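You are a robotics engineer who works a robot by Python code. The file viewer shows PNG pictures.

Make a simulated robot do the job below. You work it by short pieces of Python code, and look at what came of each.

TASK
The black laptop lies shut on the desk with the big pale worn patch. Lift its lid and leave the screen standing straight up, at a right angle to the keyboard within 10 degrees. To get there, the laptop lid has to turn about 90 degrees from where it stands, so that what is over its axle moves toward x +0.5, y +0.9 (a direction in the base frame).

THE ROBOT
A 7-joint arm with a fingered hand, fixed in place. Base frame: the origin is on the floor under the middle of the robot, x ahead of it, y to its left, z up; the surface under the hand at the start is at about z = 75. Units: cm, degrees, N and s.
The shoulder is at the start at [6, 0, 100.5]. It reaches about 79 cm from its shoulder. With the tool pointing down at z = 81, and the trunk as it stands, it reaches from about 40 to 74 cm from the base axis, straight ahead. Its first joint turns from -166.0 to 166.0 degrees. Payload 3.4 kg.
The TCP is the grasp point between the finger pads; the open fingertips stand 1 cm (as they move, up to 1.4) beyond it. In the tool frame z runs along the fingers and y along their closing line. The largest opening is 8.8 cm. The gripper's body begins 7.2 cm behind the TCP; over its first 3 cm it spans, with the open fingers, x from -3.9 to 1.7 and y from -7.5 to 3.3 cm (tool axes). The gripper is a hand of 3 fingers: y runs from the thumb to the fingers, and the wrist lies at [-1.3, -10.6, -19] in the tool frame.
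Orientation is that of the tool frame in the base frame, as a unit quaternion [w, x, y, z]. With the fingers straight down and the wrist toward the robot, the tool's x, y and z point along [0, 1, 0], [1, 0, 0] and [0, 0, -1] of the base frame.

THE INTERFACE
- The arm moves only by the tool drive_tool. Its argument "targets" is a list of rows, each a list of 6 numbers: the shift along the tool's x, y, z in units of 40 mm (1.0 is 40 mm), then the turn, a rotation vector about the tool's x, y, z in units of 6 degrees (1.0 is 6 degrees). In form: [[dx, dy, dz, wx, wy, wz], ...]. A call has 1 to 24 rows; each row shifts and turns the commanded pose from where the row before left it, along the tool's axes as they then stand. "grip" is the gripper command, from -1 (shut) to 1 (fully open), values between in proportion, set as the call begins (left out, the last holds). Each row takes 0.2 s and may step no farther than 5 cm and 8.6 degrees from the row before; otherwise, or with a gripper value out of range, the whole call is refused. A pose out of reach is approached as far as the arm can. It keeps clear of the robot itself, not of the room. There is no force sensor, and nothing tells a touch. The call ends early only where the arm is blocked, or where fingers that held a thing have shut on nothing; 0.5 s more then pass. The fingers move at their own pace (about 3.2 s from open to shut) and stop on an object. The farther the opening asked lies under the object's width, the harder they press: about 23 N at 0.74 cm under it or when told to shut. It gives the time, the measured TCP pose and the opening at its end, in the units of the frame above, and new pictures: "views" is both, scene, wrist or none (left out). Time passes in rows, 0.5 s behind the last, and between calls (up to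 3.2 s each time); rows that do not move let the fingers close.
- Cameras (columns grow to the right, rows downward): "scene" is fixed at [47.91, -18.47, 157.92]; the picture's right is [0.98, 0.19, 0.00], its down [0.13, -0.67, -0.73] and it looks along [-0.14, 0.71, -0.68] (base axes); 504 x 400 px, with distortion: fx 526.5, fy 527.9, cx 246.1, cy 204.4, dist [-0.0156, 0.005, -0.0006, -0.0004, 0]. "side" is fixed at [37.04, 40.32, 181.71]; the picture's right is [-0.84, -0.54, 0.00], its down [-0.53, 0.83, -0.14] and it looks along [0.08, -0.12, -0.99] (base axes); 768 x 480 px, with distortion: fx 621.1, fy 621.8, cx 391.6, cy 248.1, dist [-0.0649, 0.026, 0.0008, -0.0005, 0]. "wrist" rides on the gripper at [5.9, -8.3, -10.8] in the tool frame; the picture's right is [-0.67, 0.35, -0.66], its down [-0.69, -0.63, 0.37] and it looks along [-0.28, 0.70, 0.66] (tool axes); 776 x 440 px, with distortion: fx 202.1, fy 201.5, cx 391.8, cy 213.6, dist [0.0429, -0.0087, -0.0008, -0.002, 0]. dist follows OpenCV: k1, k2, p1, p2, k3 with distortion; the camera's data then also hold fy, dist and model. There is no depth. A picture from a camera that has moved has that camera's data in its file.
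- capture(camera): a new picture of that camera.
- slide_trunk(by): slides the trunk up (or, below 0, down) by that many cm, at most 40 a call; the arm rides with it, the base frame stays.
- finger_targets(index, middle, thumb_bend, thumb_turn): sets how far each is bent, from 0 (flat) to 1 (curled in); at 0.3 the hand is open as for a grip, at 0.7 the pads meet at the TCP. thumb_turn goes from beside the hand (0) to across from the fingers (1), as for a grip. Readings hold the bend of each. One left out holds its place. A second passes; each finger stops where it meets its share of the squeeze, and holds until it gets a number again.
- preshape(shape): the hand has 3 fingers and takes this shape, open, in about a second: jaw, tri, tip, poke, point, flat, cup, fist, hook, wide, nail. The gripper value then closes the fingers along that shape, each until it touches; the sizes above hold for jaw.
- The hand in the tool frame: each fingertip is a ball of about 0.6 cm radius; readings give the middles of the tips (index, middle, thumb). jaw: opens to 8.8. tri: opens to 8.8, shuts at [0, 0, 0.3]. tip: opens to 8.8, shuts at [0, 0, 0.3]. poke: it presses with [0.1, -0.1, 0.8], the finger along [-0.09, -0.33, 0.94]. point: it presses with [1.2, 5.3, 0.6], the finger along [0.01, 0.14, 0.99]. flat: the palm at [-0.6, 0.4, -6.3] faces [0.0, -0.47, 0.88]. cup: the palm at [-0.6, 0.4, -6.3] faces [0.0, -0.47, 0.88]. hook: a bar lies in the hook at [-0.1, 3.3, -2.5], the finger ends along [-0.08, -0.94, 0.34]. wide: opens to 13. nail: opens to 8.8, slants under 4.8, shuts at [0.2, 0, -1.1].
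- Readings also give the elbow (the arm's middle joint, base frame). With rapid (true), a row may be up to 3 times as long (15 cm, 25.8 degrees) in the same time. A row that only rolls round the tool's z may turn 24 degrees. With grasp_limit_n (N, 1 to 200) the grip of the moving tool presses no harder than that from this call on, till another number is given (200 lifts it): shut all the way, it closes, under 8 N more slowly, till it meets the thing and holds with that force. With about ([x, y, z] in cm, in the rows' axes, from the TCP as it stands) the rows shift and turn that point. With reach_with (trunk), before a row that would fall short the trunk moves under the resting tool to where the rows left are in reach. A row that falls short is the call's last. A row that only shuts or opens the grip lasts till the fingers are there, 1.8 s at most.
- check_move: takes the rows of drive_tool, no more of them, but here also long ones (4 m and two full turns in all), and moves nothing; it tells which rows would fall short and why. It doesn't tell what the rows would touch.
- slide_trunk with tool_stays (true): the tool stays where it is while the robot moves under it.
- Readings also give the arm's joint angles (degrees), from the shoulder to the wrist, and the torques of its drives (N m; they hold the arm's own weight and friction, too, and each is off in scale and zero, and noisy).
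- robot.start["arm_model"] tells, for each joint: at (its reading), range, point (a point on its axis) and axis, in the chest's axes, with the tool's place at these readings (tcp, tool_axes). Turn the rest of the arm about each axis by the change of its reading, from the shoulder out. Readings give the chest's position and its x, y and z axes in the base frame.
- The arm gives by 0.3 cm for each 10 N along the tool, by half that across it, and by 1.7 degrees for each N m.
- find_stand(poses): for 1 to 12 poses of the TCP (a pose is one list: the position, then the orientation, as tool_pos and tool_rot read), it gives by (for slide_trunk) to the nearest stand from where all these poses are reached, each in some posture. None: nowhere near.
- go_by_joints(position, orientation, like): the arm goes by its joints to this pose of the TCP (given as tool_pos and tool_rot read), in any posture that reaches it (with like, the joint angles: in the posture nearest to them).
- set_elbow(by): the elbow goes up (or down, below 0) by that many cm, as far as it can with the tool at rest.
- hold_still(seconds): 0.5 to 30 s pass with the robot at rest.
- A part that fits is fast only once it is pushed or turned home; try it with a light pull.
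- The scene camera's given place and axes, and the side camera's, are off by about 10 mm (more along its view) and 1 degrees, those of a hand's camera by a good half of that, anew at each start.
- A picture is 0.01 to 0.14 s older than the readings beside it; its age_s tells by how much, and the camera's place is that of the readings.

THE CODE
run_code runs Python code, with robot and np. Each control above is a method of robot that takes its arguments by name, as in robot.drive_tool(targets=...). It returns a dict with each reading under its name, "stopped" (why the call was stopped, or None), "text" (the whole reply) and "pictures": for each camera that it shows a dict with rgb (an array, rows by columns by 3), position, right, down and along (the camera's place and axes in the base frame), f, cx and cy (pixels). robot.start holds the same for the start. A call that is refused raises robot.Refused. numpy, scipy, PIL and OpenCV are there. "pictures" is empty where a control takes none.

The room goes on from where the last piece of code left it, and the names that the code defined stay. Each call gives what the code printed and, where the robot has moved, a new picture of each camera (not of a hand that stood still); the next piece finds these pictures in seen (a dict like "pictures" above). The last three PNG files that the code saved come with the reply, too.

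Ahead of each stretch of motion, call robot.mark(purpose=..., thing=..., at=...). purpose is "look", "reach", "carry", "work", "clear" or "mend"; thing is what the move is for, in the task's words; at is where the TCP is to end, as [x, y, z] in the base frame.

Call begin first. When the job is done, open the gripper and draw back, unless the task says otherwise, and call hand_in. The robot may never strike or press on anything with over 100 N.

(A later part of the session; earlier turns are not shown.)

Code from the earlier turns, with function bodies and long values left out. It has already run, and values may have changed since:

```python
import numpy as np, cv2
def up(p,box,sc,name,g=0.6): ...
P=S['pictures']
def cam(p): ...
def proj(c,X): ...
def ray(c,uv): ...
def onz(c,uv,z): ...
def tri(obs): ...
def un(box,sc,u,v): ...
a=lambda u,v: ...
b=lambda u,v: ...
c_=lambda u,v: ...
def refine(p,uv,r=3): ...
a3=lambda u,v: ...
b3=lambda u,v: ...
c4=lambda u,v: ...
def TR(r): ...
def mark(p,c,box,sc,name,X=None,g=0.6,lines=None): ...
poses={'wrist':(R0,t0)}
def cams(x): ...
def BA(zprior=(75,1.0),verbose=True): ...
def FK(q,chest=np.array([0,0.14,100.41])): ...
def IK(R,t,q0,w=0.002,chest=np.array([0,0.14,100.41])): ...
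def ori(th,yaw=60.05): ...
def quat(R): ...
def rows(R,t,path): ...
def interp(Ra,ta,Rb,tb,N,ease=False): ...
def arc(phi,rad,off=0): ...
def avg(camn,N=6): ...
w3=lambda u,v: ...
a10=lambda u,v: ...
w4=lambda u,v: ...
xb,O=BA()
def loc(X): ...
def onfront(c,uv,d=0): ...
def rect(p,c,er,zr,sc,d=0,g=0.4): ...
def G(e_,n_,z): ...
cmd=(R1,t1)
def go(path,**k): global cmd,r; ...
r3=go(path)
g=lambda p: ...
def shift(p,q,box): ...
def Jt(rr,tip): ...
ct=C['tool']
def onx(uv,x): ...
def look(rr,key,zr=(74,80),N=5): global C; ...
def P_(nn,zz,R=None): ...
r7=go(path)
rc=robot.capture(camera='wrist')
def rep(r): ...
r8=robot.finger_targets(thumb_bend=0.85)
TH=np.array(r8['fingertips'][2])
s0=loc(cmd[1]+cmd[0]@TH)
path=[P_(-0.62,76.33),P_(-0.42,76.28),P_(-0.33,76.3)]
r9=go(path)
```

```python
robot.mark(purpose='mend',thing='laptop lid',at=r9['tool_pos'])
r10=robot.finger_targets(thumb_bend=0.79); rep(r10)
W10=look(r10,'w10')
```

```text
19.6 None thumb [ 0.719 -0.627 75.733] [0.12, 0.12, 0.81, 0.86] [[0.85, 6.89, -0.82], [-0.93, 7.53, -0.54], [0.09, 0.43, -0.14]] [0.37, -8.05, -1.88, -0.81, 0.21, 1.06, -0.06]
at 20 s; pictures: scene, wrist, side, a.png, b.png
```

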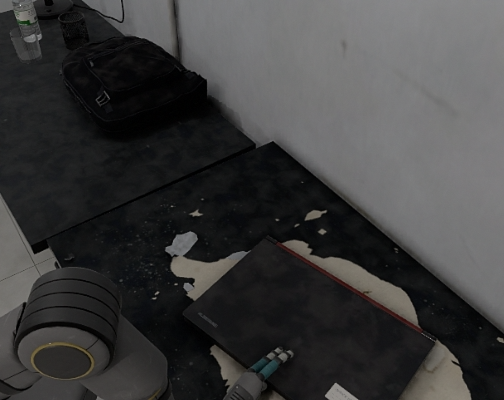

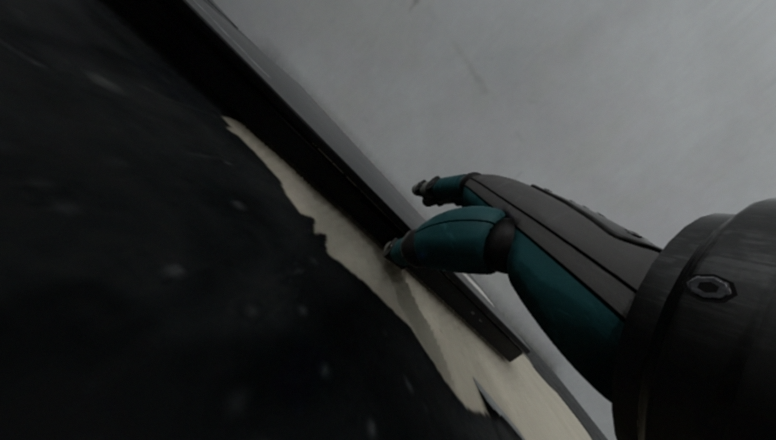

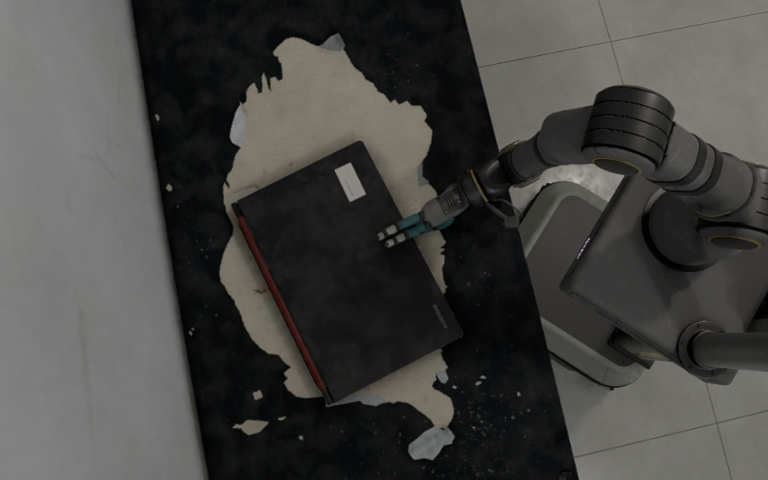

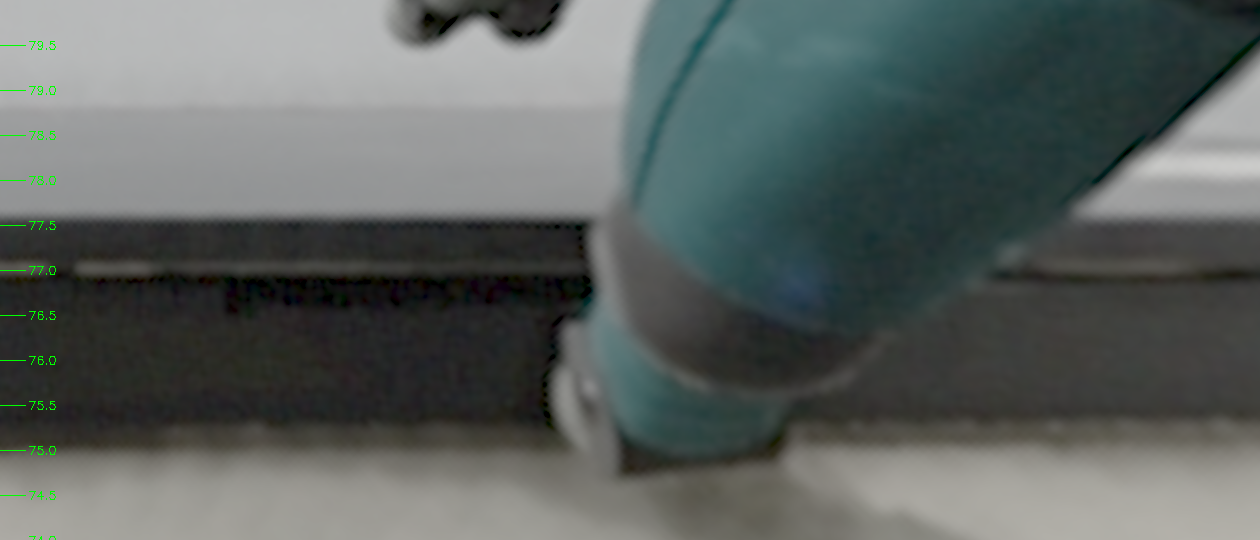

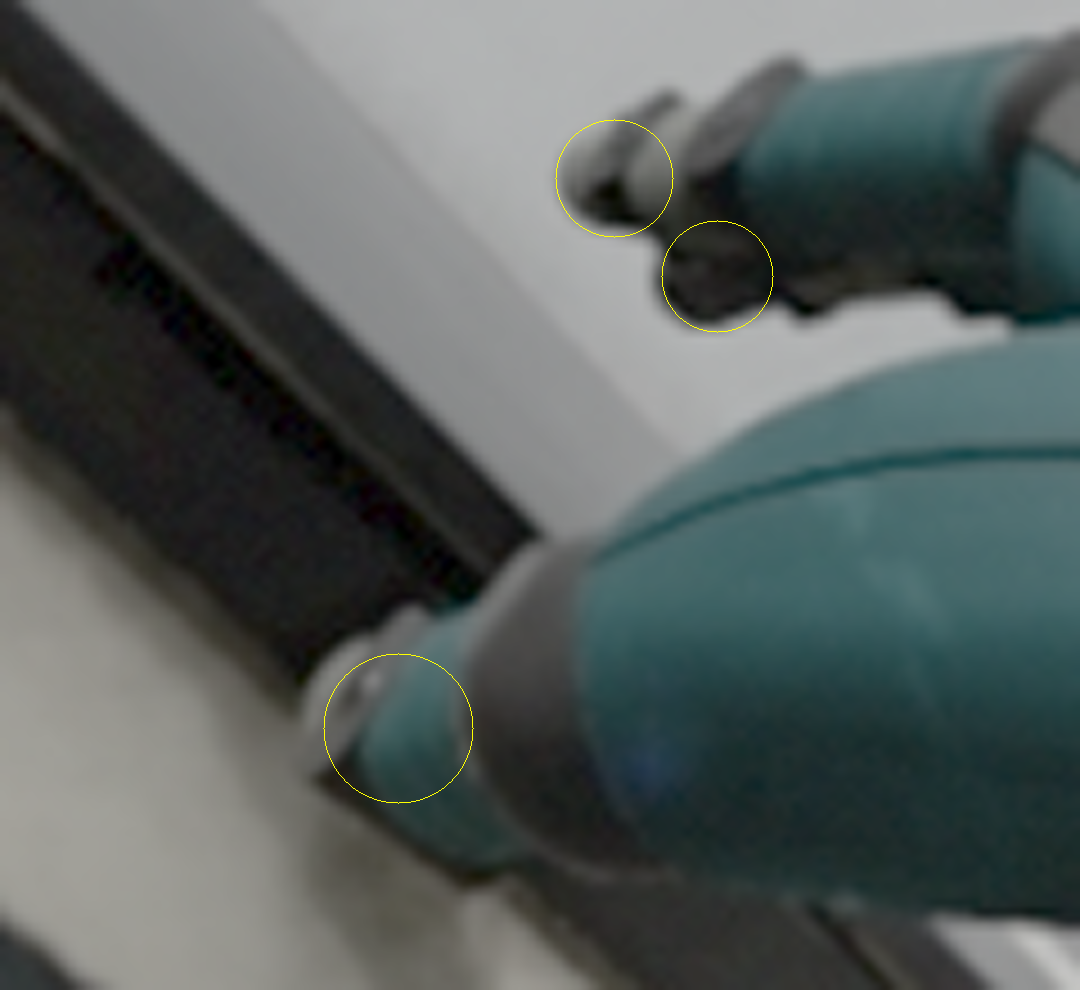

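```python
TH=np.array([0.05,-0.7,0.3]); s0=loc(cmd[1]+cmd[0]@TH); print(s0); e0=s0[0]
R4=ori(44,58)
path=interp(*cmd,*P_(-0.68,75.9,R4),5)
print(loc(path[-1][1]+R4@ct['t']))
robot.mark(purpose='mend',thing='laptop lid',at=[float(v) for v in path[-1][1]])
r11=go(path); W11=look(r11,'w11')
```

```text
[ 0.751 -1.375 74.451]
[ -5.717 -13.293  78.744]
None thumb [ 0.341 -0.27  76.665] cmd [ 0.751 -0.68  75.9  ] rot err [ 0.239 -0.188  0.069]
[0.12, 0.12, 0.75, 0.99] [0.38, 0.28, -0.03] [-16.3, 52.5, -4.7, 123.9, -45.3, -80.8, 5.3] [-0.54, -13.81, 1.07, -2.99, 0.62, -2.75, 0.12] [-0.05, 0.11, 100.47]
at 21 s; pictures: scene, wrist, side, a.png, b.png
```

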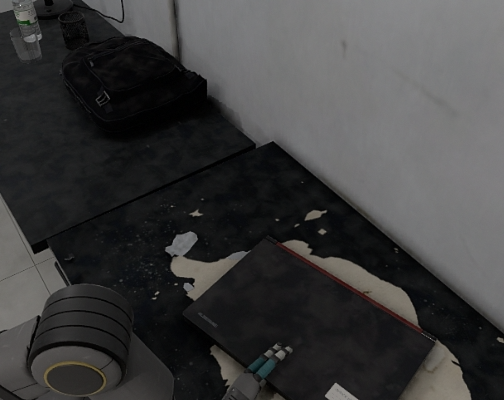

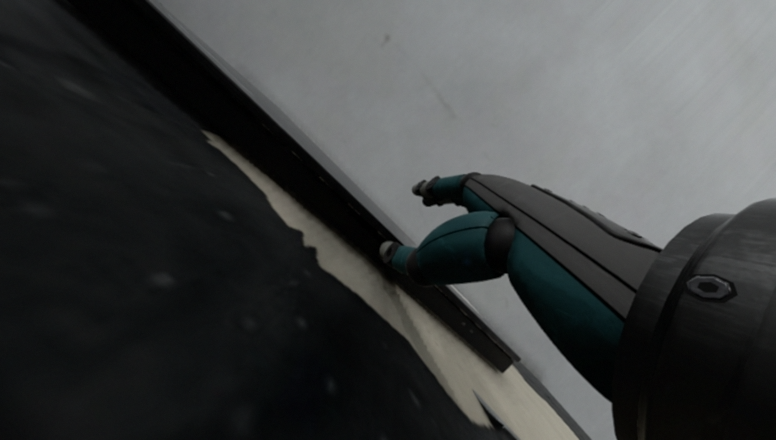

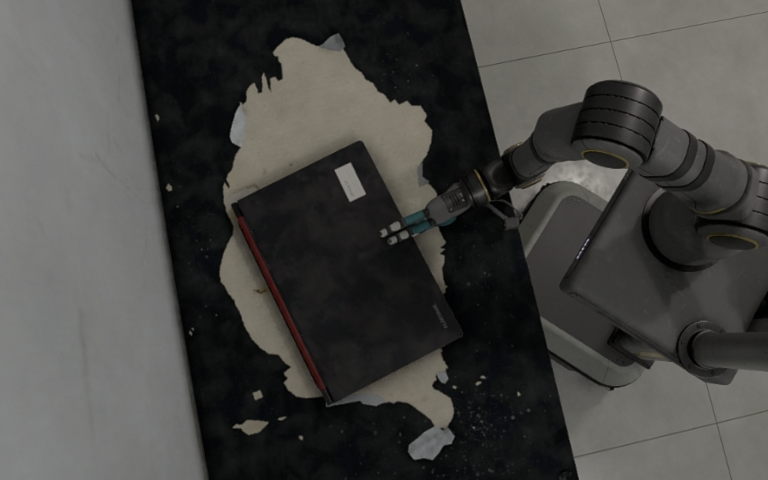

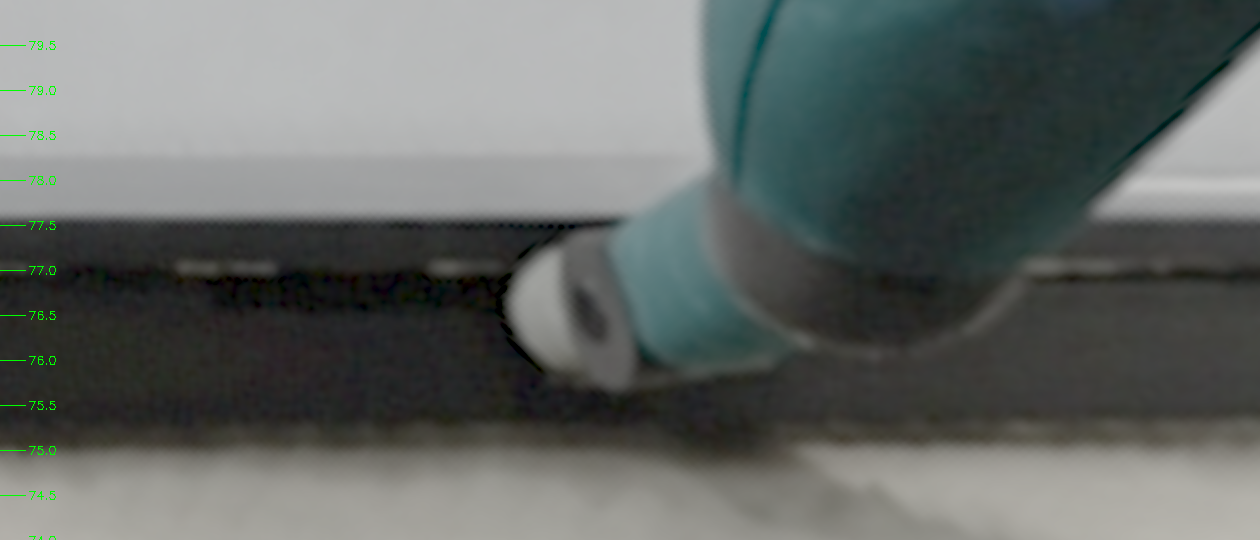

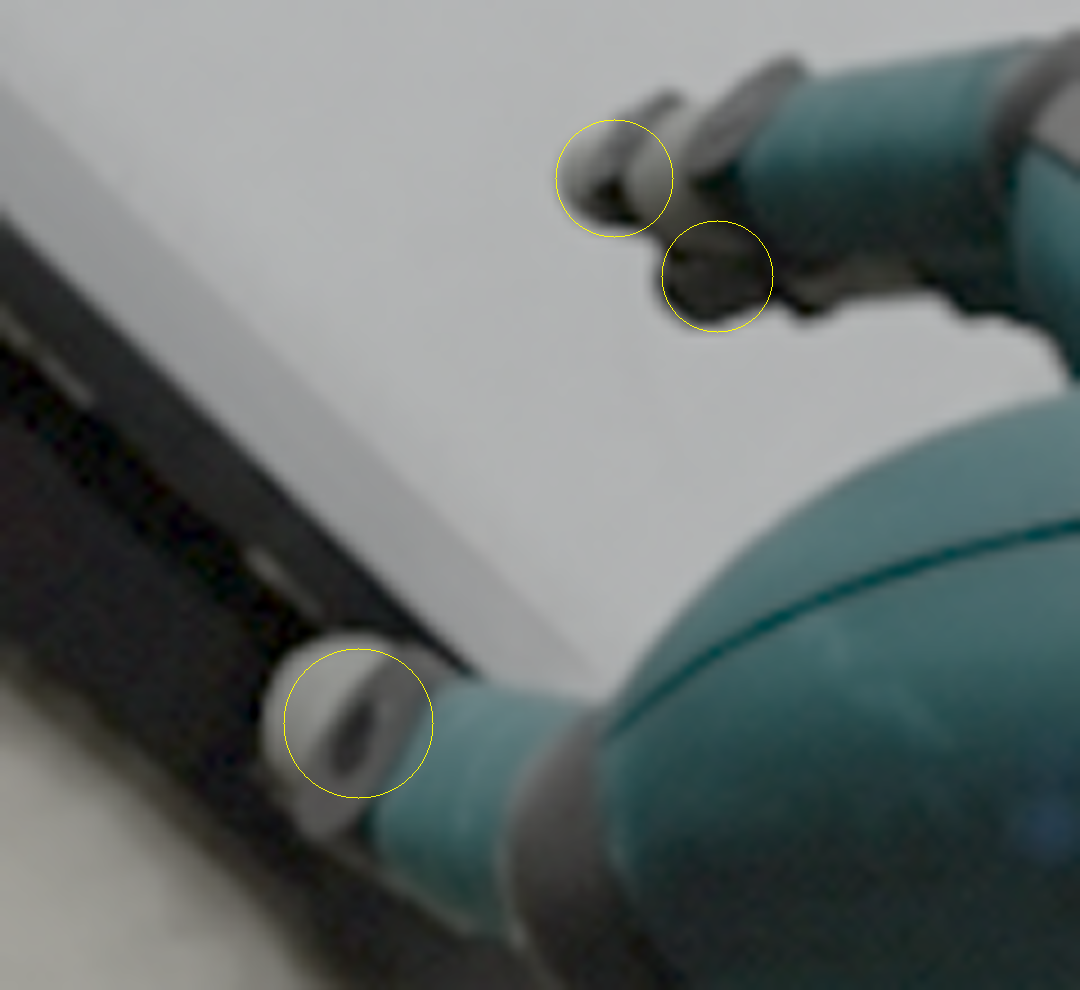

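```python
def lap(p=None):
    p=p or robot.capture(camera='side')['pictures']['side']
    print('hinge shift px',shift(P['side'],p,(225,195,245,222)),shift(P['side'],p,(315,385,335,410)))
lap()
def force(rr,free=np.array([-.25,-11.5,-.25,-1.5,.13,-1.08,.14])):
    J=Jt(rr,np.array(rr['fingertips'][2]));w=np.array([2,1.5,2,2.5,5,6,8.])
    return np.linalg.lstsq(J*w[:,None],(np.array(rr['joint torques'])-free)*w,rcond=None)[0]
for rr in (r3,r7,r9,r10,r11): print(force(rr))
TH=np.array(r11['fingertips'][2]); s0=loc(cmd[1]+cmd[0]@TH); print(s0); e0=s0[0]
path=[P_(s0[1]+.1,s0[2]+.2,R4),P_(s0[1]+.2,s0[2]+.45,R4)]
robot.mark(purpose='work',thing='laptop lid',at=[float(v) for v in path[-1][1]])
r12=go(path); W12=look(r12,'w12'); print(force(r12)); lap()
```

```text
hinge shift px (array([-0.  ,  0.01]), 1.0) (array([0.01, 0.  ]), 0.998)
[-0.111  2.057 -0.811]
[ 2.173  4.955 -9.224]
[ 1.985  2.405 -7.715]
[  2.805   2.311 -11.086]
[0.335 1.544 6.863]
[ 0.438 -0.193 76.818]
None thumb [ 1.016 -0.48  76.099] cmd [ 0.438  0.007 77.268] rot err [-0.03  -0.059 -0.082]
[0.12, 0.12, 0.74, 0.94] [-0.15, -0.91, 0.36] [-16.5, 51.4, -4.4, 123.8, -45.0, -80.0, 5.9] [-0.59, -10.54, 0.19, -1.83, 0.21, -0.93, 0.17] [-0.03, 0.13, 100.49]
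[ 0.165  2.343 -1.841]
hinge shift px (array([-0.29,  0.22]), 0.988) (array([-0.21,  0.05]), 0.984)
at 22 s; pictures: scene, wrist, side, a.png, b.png
```

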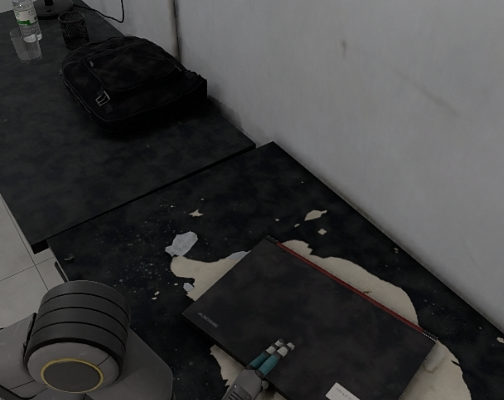

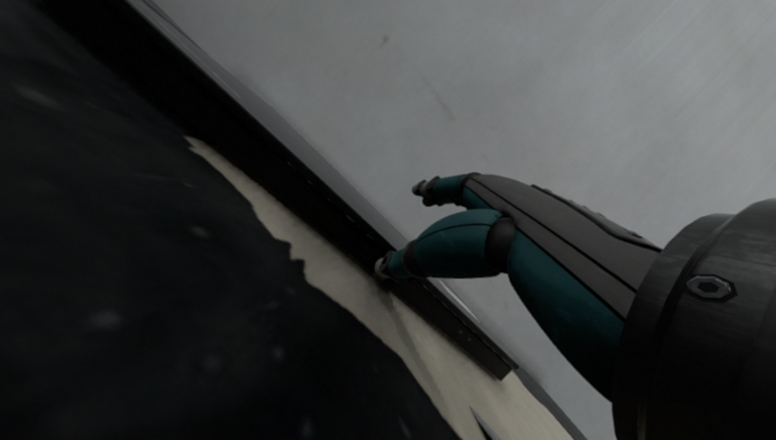

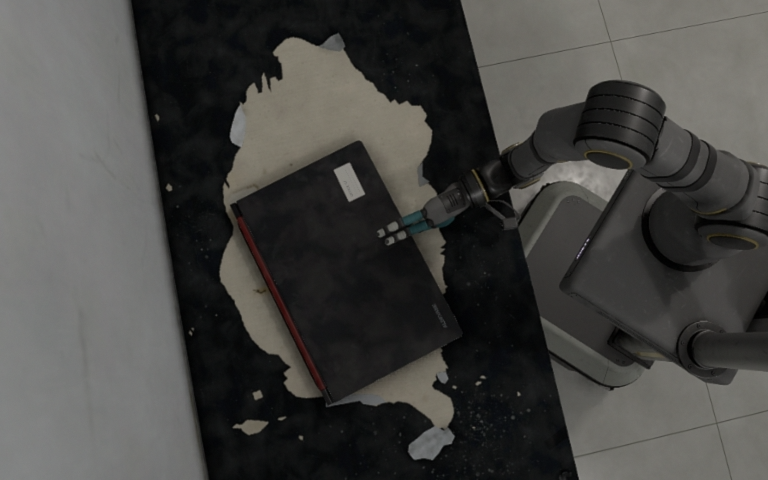

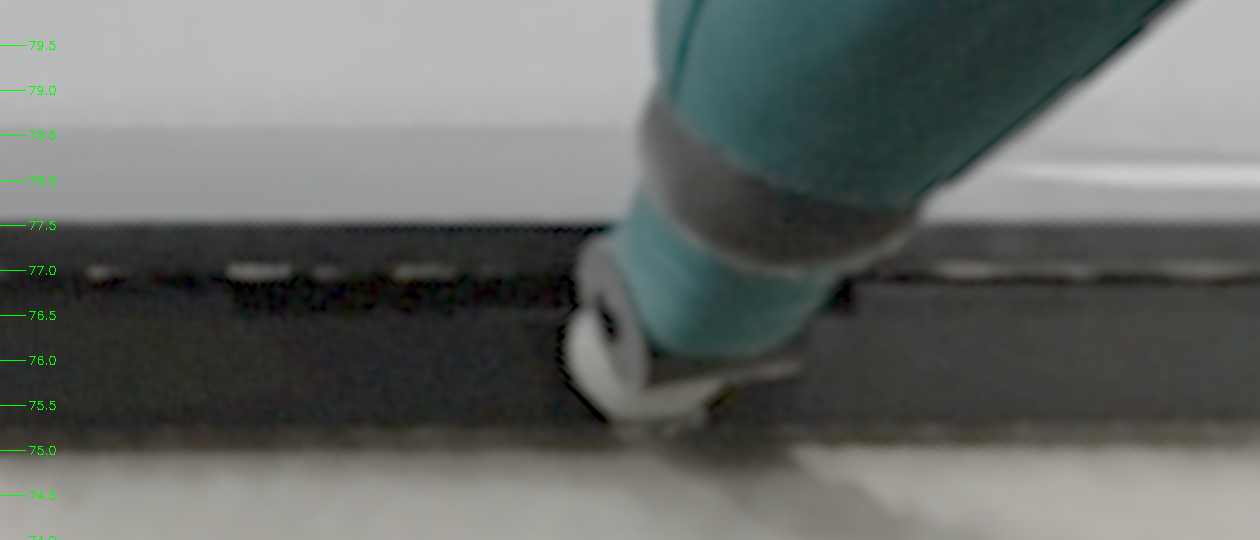

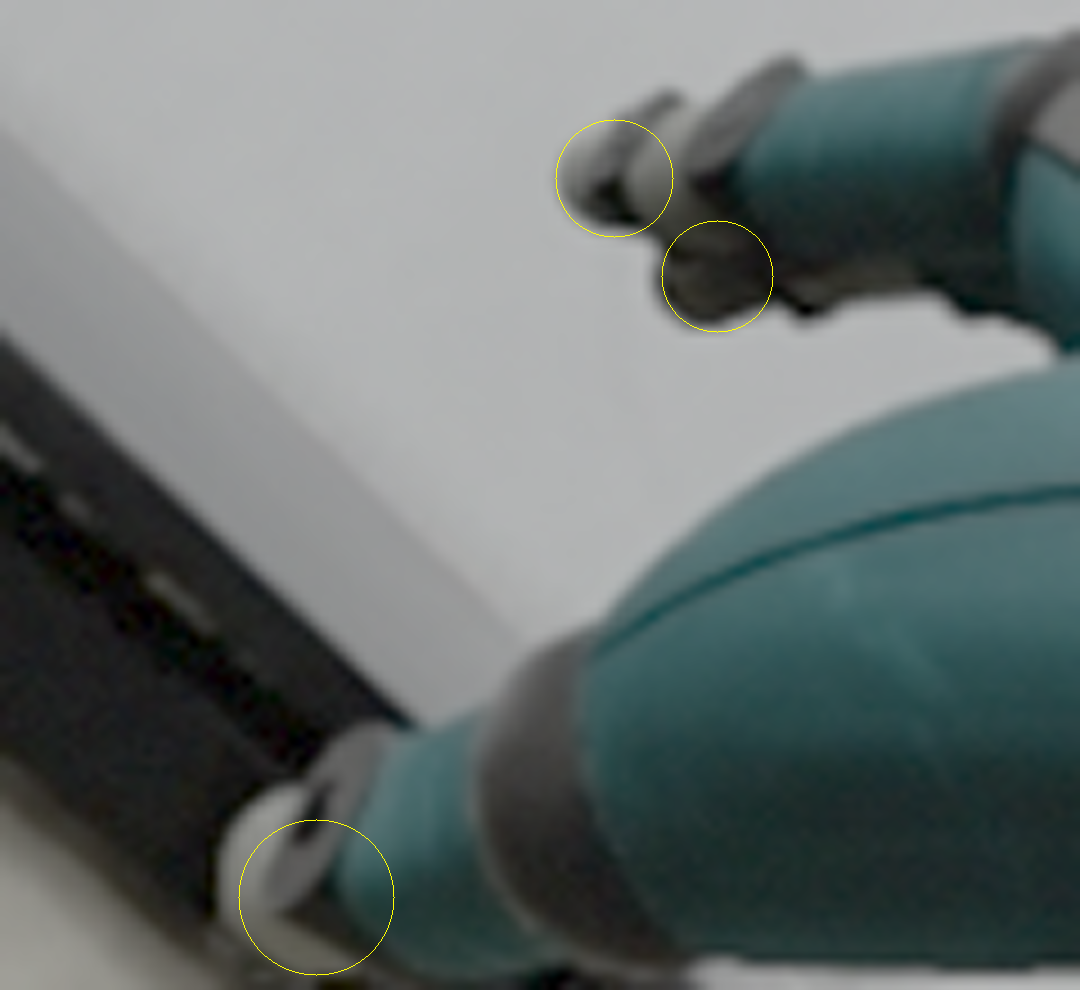

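```python
def lap(p=None):
    p=p or robot.capture(camera='side')['pictures']['side']
    print('label shift px',shift(P['side'],p,(332,160,368,203)),'red',shift(P['side'],p,(275,295,290,310)))
lap()
robot.mark(purpose='mend',thing='laptop lid',at=r12['tool_pos'])
r13=robot.finger_targets(thumb_bend=0.69); rep(r13)
TH=np.array([0,-0.8,0.33]); s0=loc(cmd[1]+cmd[0]@TH); print(s0); e0=s0[0]
if np.linalg.norm(np.array(r13['fingertips'][2])-TH)<0.5:
    path=[P_(nn,zz,ori(th,58)) for nn,zz,th in [(-.3,76.45,45),(-.12,76.75,46),(.08,77.05,47),(.28,77.35,48),(.45,77.65,49)]]
    robot.mark(purpose='work',thing='laptop lid',at=[float(v) for v in path[-1][1]])
    r14=go(path); W14=look(r14,'w14'); print(force(r14)); lap()
```

```text
label shift px (array([-0.91, -0.02]), 0.999) red (array([0.12, 1.21]), 0.974)
23.1 None thumb [ 0.352 -0.418 76.185] [0.12, 0.12, 0.39, 0.98] [[0.85, 6.89, -0.82], [-0.93, 7.53, -0.54], [0.52, -0.85, 0.31]] [-0.39, -11.33, -0.2, -1.6, 0.16, -1.06, 0.15]
[ 0.799 -0.533 76.259]
at 23 s; pictures: scene, wrist, side
```

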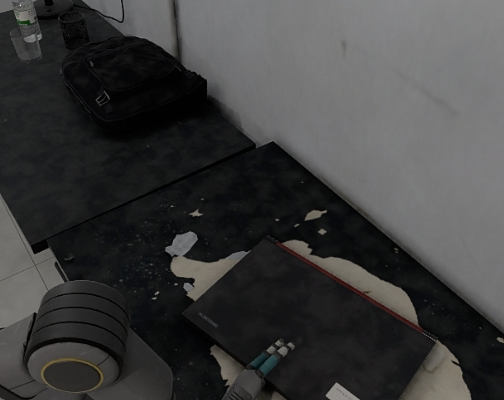

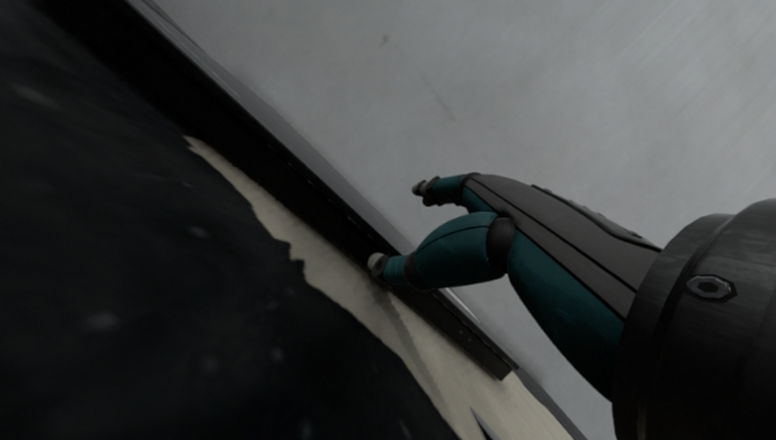

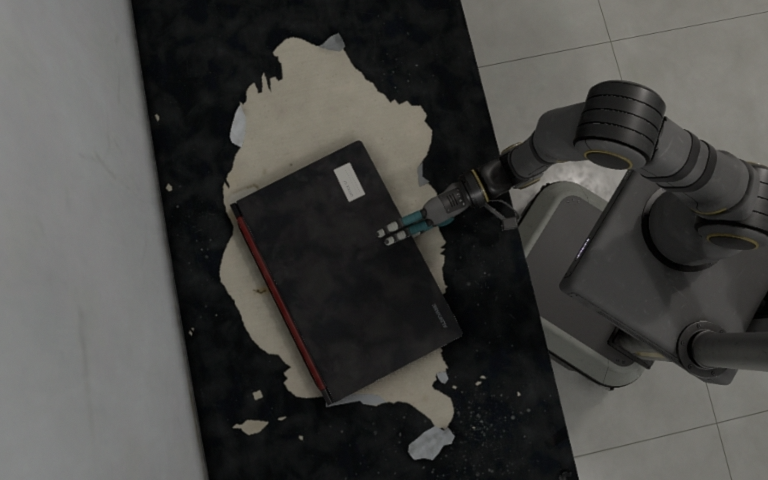

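```python
path=[P_(nn,zz,ori(th,58)) for nn,zz,th in [(-.33,76.47,45),(-.14,76.77,46),(.06,77.07,47),(.26,77.37,48),(.43,77.7,49)]]
robot.mark(purpose='work',thing='laptop lid',at=[float(v) for v in path[-1][1]])
r14=go(path); W14=look(r14,'w14'); print(force(r14)); lap()
```

```text
None thumb [ 0.461  0.577 78.012] cmd [ 0.799  0.43  77.7  ] rot err [ 0.285 -0.241  0.144]
[0.12, 0.12, 0.79, 0.99] [0.34, -0.34, 0.17] [-15.6, 52.4, -3.1, 123.2, -44.4, -84.3, 4.8] [-0.85, -13.84, 1.94, -3.15, 0.48, -2.9, 0.17] [-0.03, 0.12, 100.48]
[-0.446  2.478  7.291]
label shift px (array([-2.7, -1.2]), 0.996) red (array([-1.02,  1.2 ]), 0.979)
at 25 s; pictures: scene, wrist, side, a.png, b.png
```

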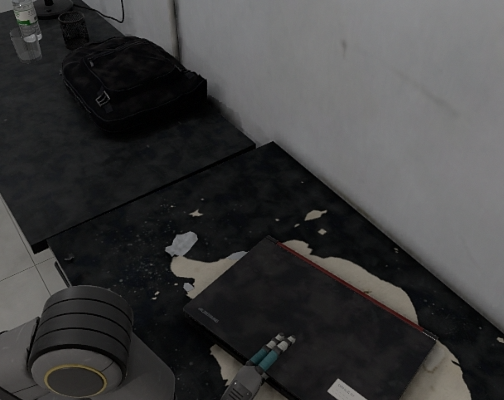

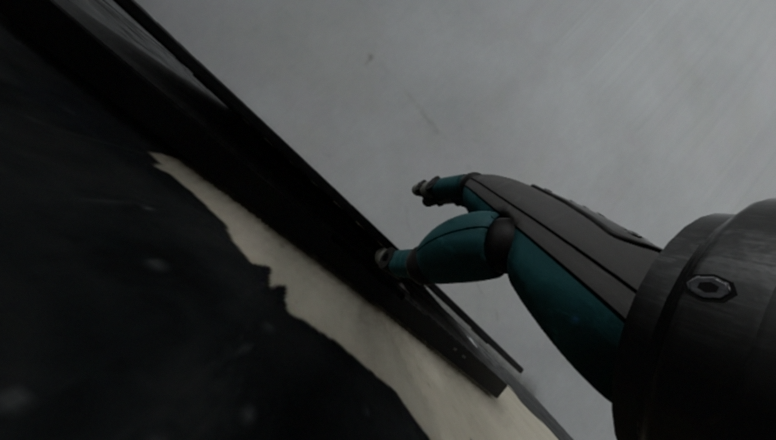

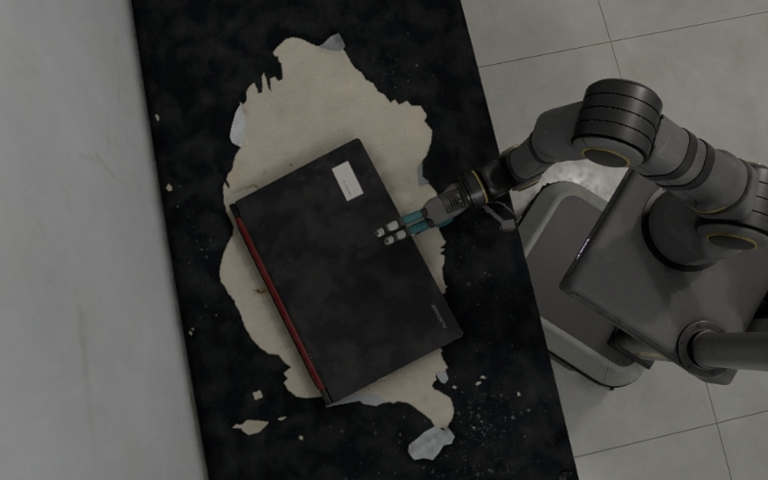

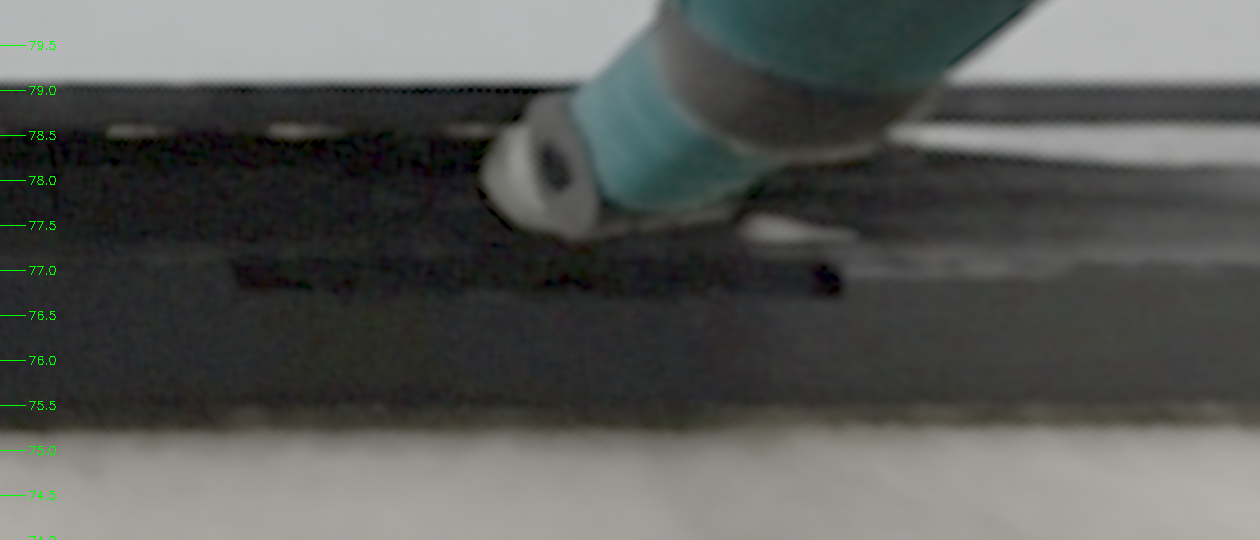

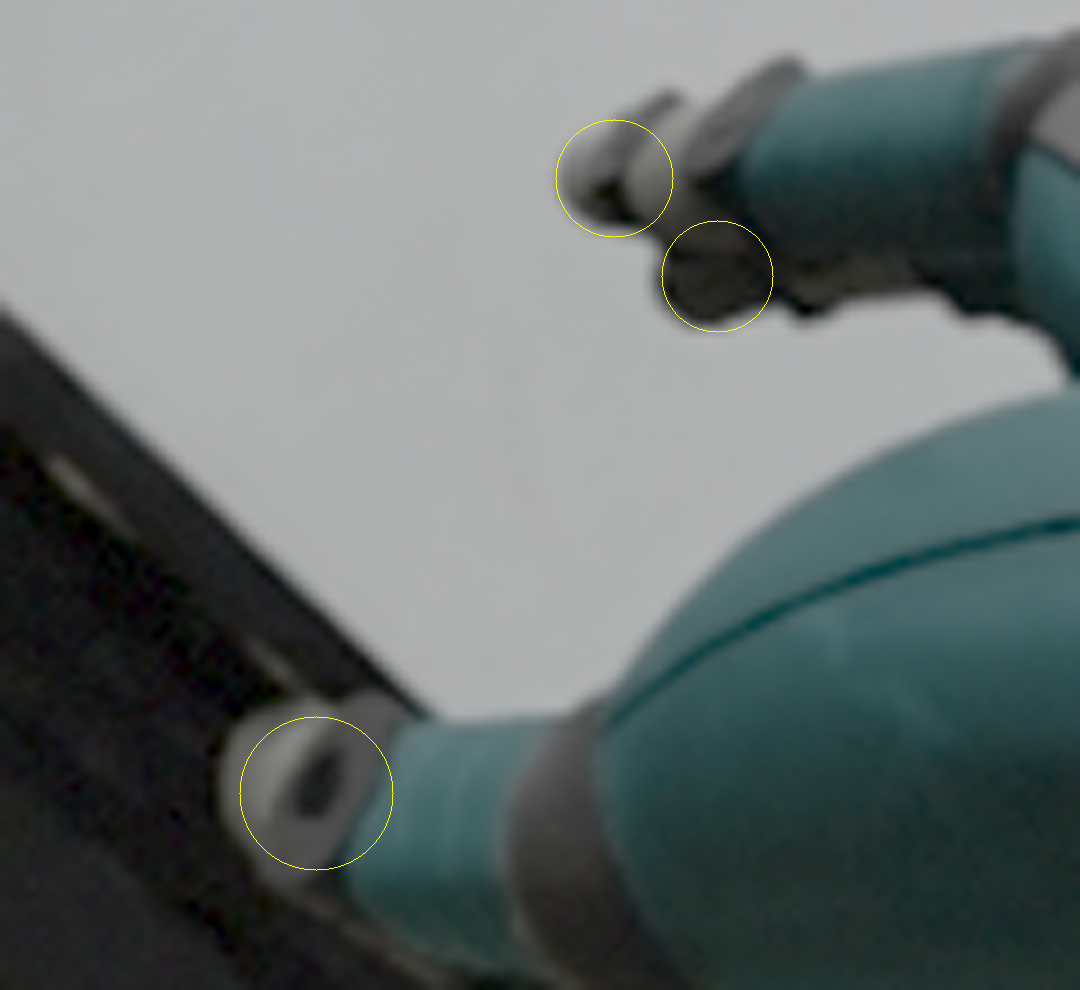

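```python
R5=ori(49,58)
TH=np.array(r14['fingertips'][2]); s0=loc(cmd[1]+cmd[0]@TH); print(s0); e0=s0[0]
Hn,Hz=25.3,77.15
rad0=np.hypot(Hn-s0[1],s0[2]-Hz); ph0=np.degrees(np.arctan2(s0[2]-Hz,Hn-s0[1])); print(rad0,ph0)
def A_(ph,R=None):
    rad=rad0-0.62*np.radians(ph-ph0); p=np.radians(ph)
    return P_(Hn-rad*np.cos(p),Hz+rad*np.sin(p),R5 if R is None else R)
print(robot.check_move(targets=rows(*cmd,[A_(p) for p in np.linspace(ph0,88,20)[1:]]))['text'])
path=[A_(p) for p in np.linspace(ph0,19,11)[1:]]
robot.mark(purpose='work',thing='laptop lid',at=[float(v) for v in path[-1][1]])
r15=go(path); W15=look(r15,'w15',(74,88)); print(force(r15))
```

```text
[ 0.465  0.623 78.152]
24.697260003406544 2.3255180027074513
every row is in reach
fingertips at the last pose, as now bent (base frame): [[57.6, 49.3, 107.0], [59.3, 48.9, 107.2], [55.9, 45.6, 100.9]]
None thumb [ 0.437  2.01  84.962] cmd [ 0.465  2.119 85.132] rot err [ 0.185 -0.212  0.157]
[0.12, 0.12, 0.72, 0.98] [0.49, -0.3, 0.14] [-16.5, 37.4, -2.3, 128.1, -44.7, -76.4, 11.1] [-1.22, -13.22, 2.16, -3.65, 0.32, -2.55, 0.32] [-0.03, 0.1, 100.48]
[-1.156  4.488  5.385]
at 27 s; pictures: scene, wrist, side, a.png, b.png
```

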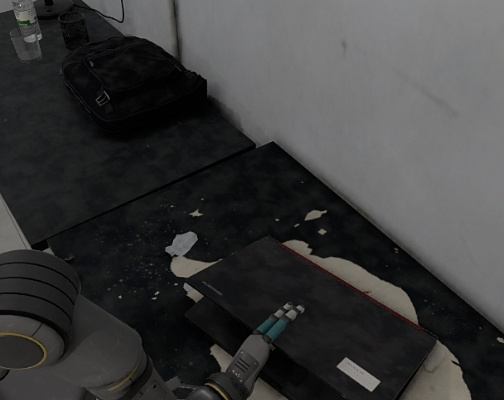

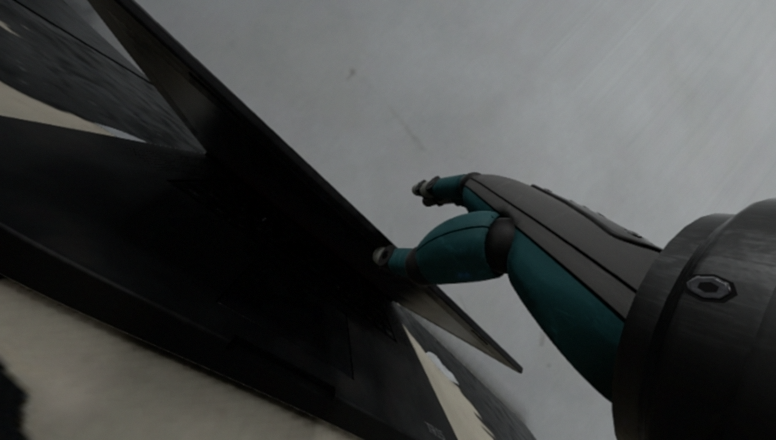

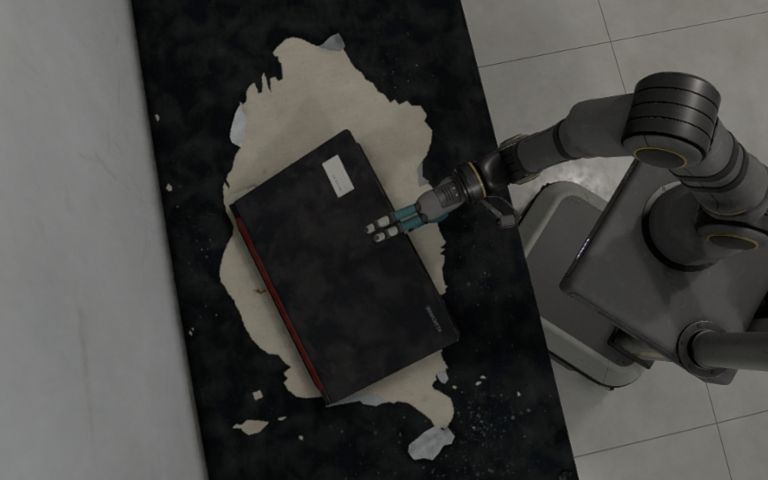

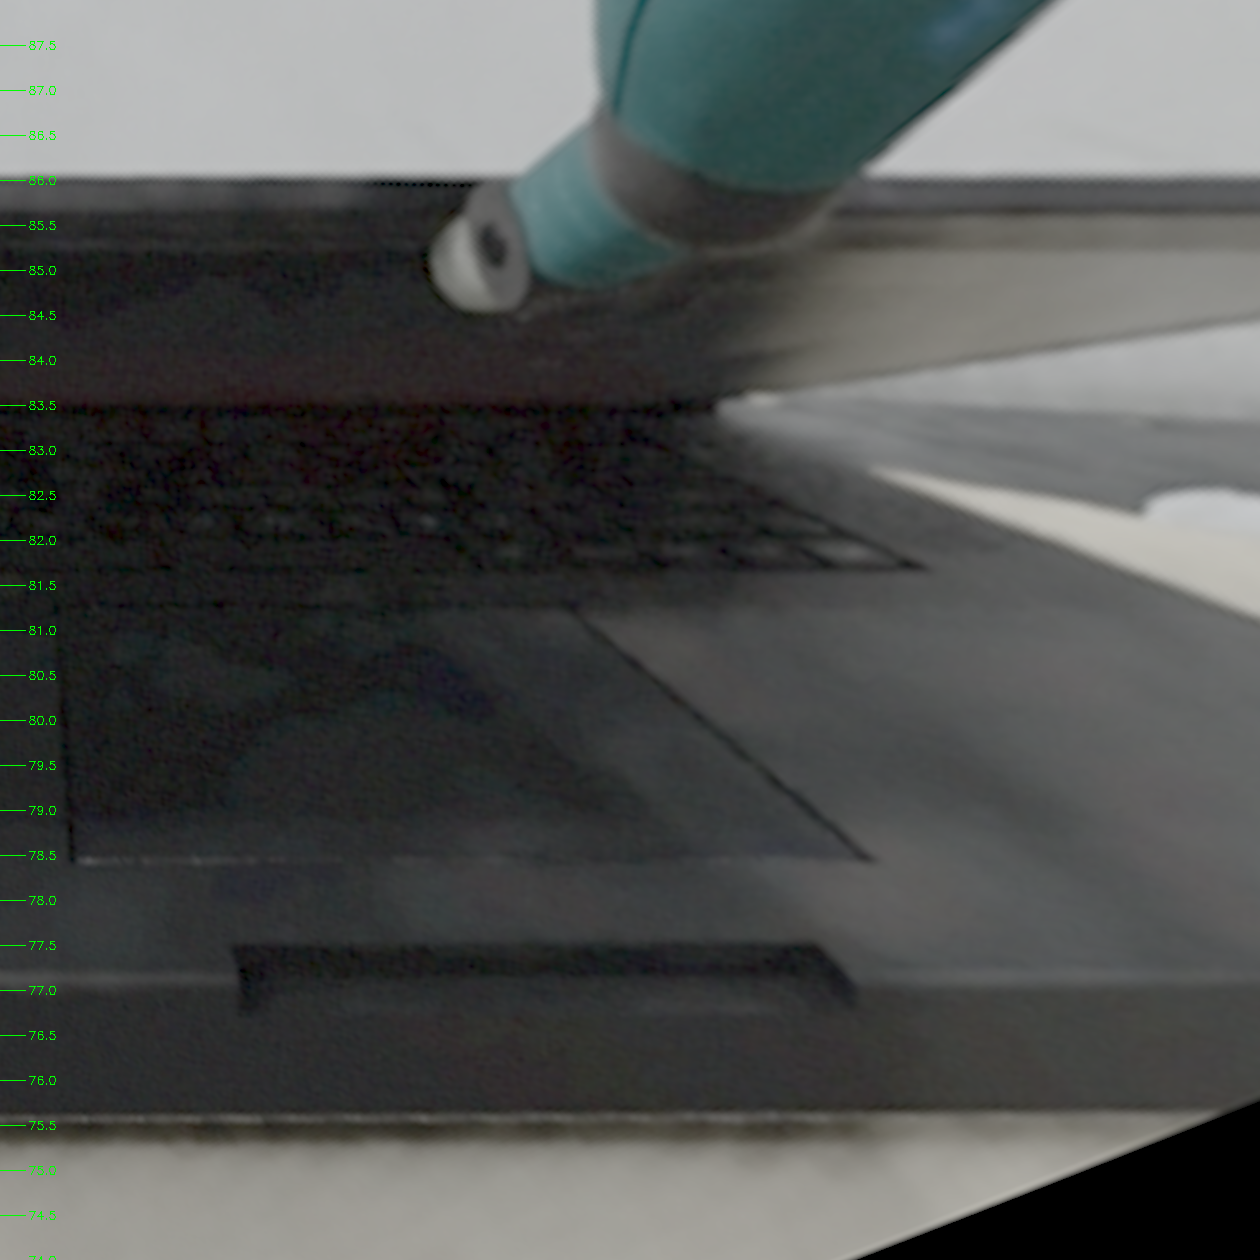

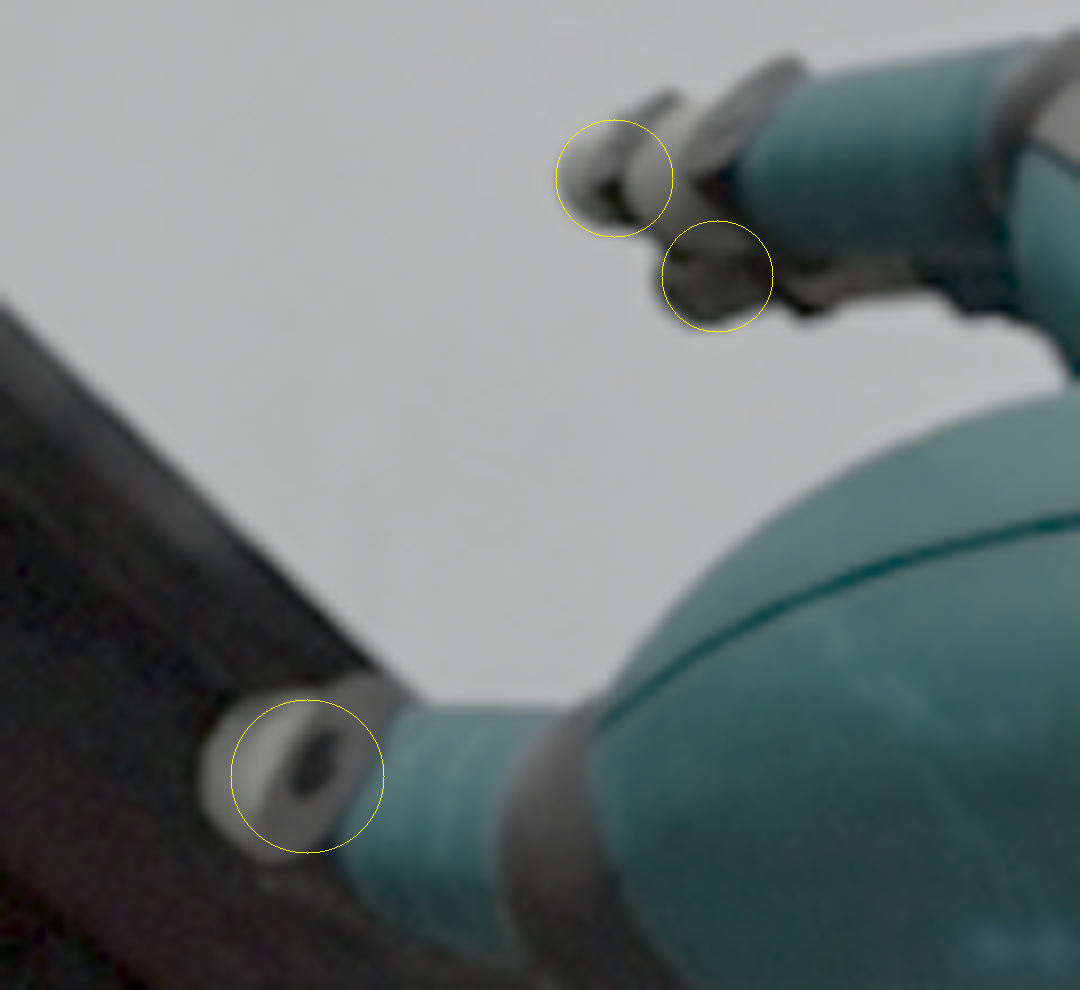

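```python
path=[A_(p) for p in np.linspace(19,78,23)[1:]]
robot.mark(purpose='work',thing='laptop lid',at=[float(v) for v in path[-1][1]])
r16=go(path); poses['w16']=TR(r16); C=cams(xb)
def outline(phi,hn=25.3,de=0):
    p=np.radians(phi); pt=lambda ee,u,w:G(ee+de,hn-u*np.cos(p)+w*np.sin(p),Hz+u*np.sin(p)+w*np.cos(p))
    L=[]
    for w in(-.15,):
        c=[pt(-19.1,.6,w),pt(-19.1,25,w),pt(19.1,25,w),pt(19.1,.6,w)];L+=[(c[i],c[i+1]) for i in range(3)]
    c=[G(-19.1+de,hn,76.9),G(-19.1+de,hn-24.7,76.9),G(19.1+de,hn-24.7,76.9),G(19.1+de,hn,76.9)];L+=[(c[i],c[i+1]) for i in range(3)]
    return L
def show(phi,key,hn=25.3):
    global Sc,Sd,Ww
    Sc=avg('scene',3);Sd=avg('side',3);Ww=avg('wrist',3);L=outline(phi,hn)
    mark(Sc,C['scene'],(160,90,504,400),4,'a.png',None,0.5,L)
    mark(Sd,C['side'],(170,110,490,480),4,'b.png',None,0.5,L)
    mark(Ww,C[key],(0,0,776,440),2,'c.png',None,0.5,L[:3])
show(79,'w16')
```

```text
None thumb [  0.396  20.596 100.875] cmd [  0.465  20.335 100.507] rot err [ 0.03  -0.192 -0.076]
[0.12, 0.12, 0.72, 0.98] [0.44, 0.01, 0.17] [-28.6, 32.9, 3.6, 92.1, -44.7, -38.5, 33.5] [-0.73, -13.7, 1.22, -5.14, 0.72, -1.66, 0.12] [-0.04, 0.13, 100.52]
at 32 s; pictures: scene, wrist, side, a.png, b.png, c.png
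```

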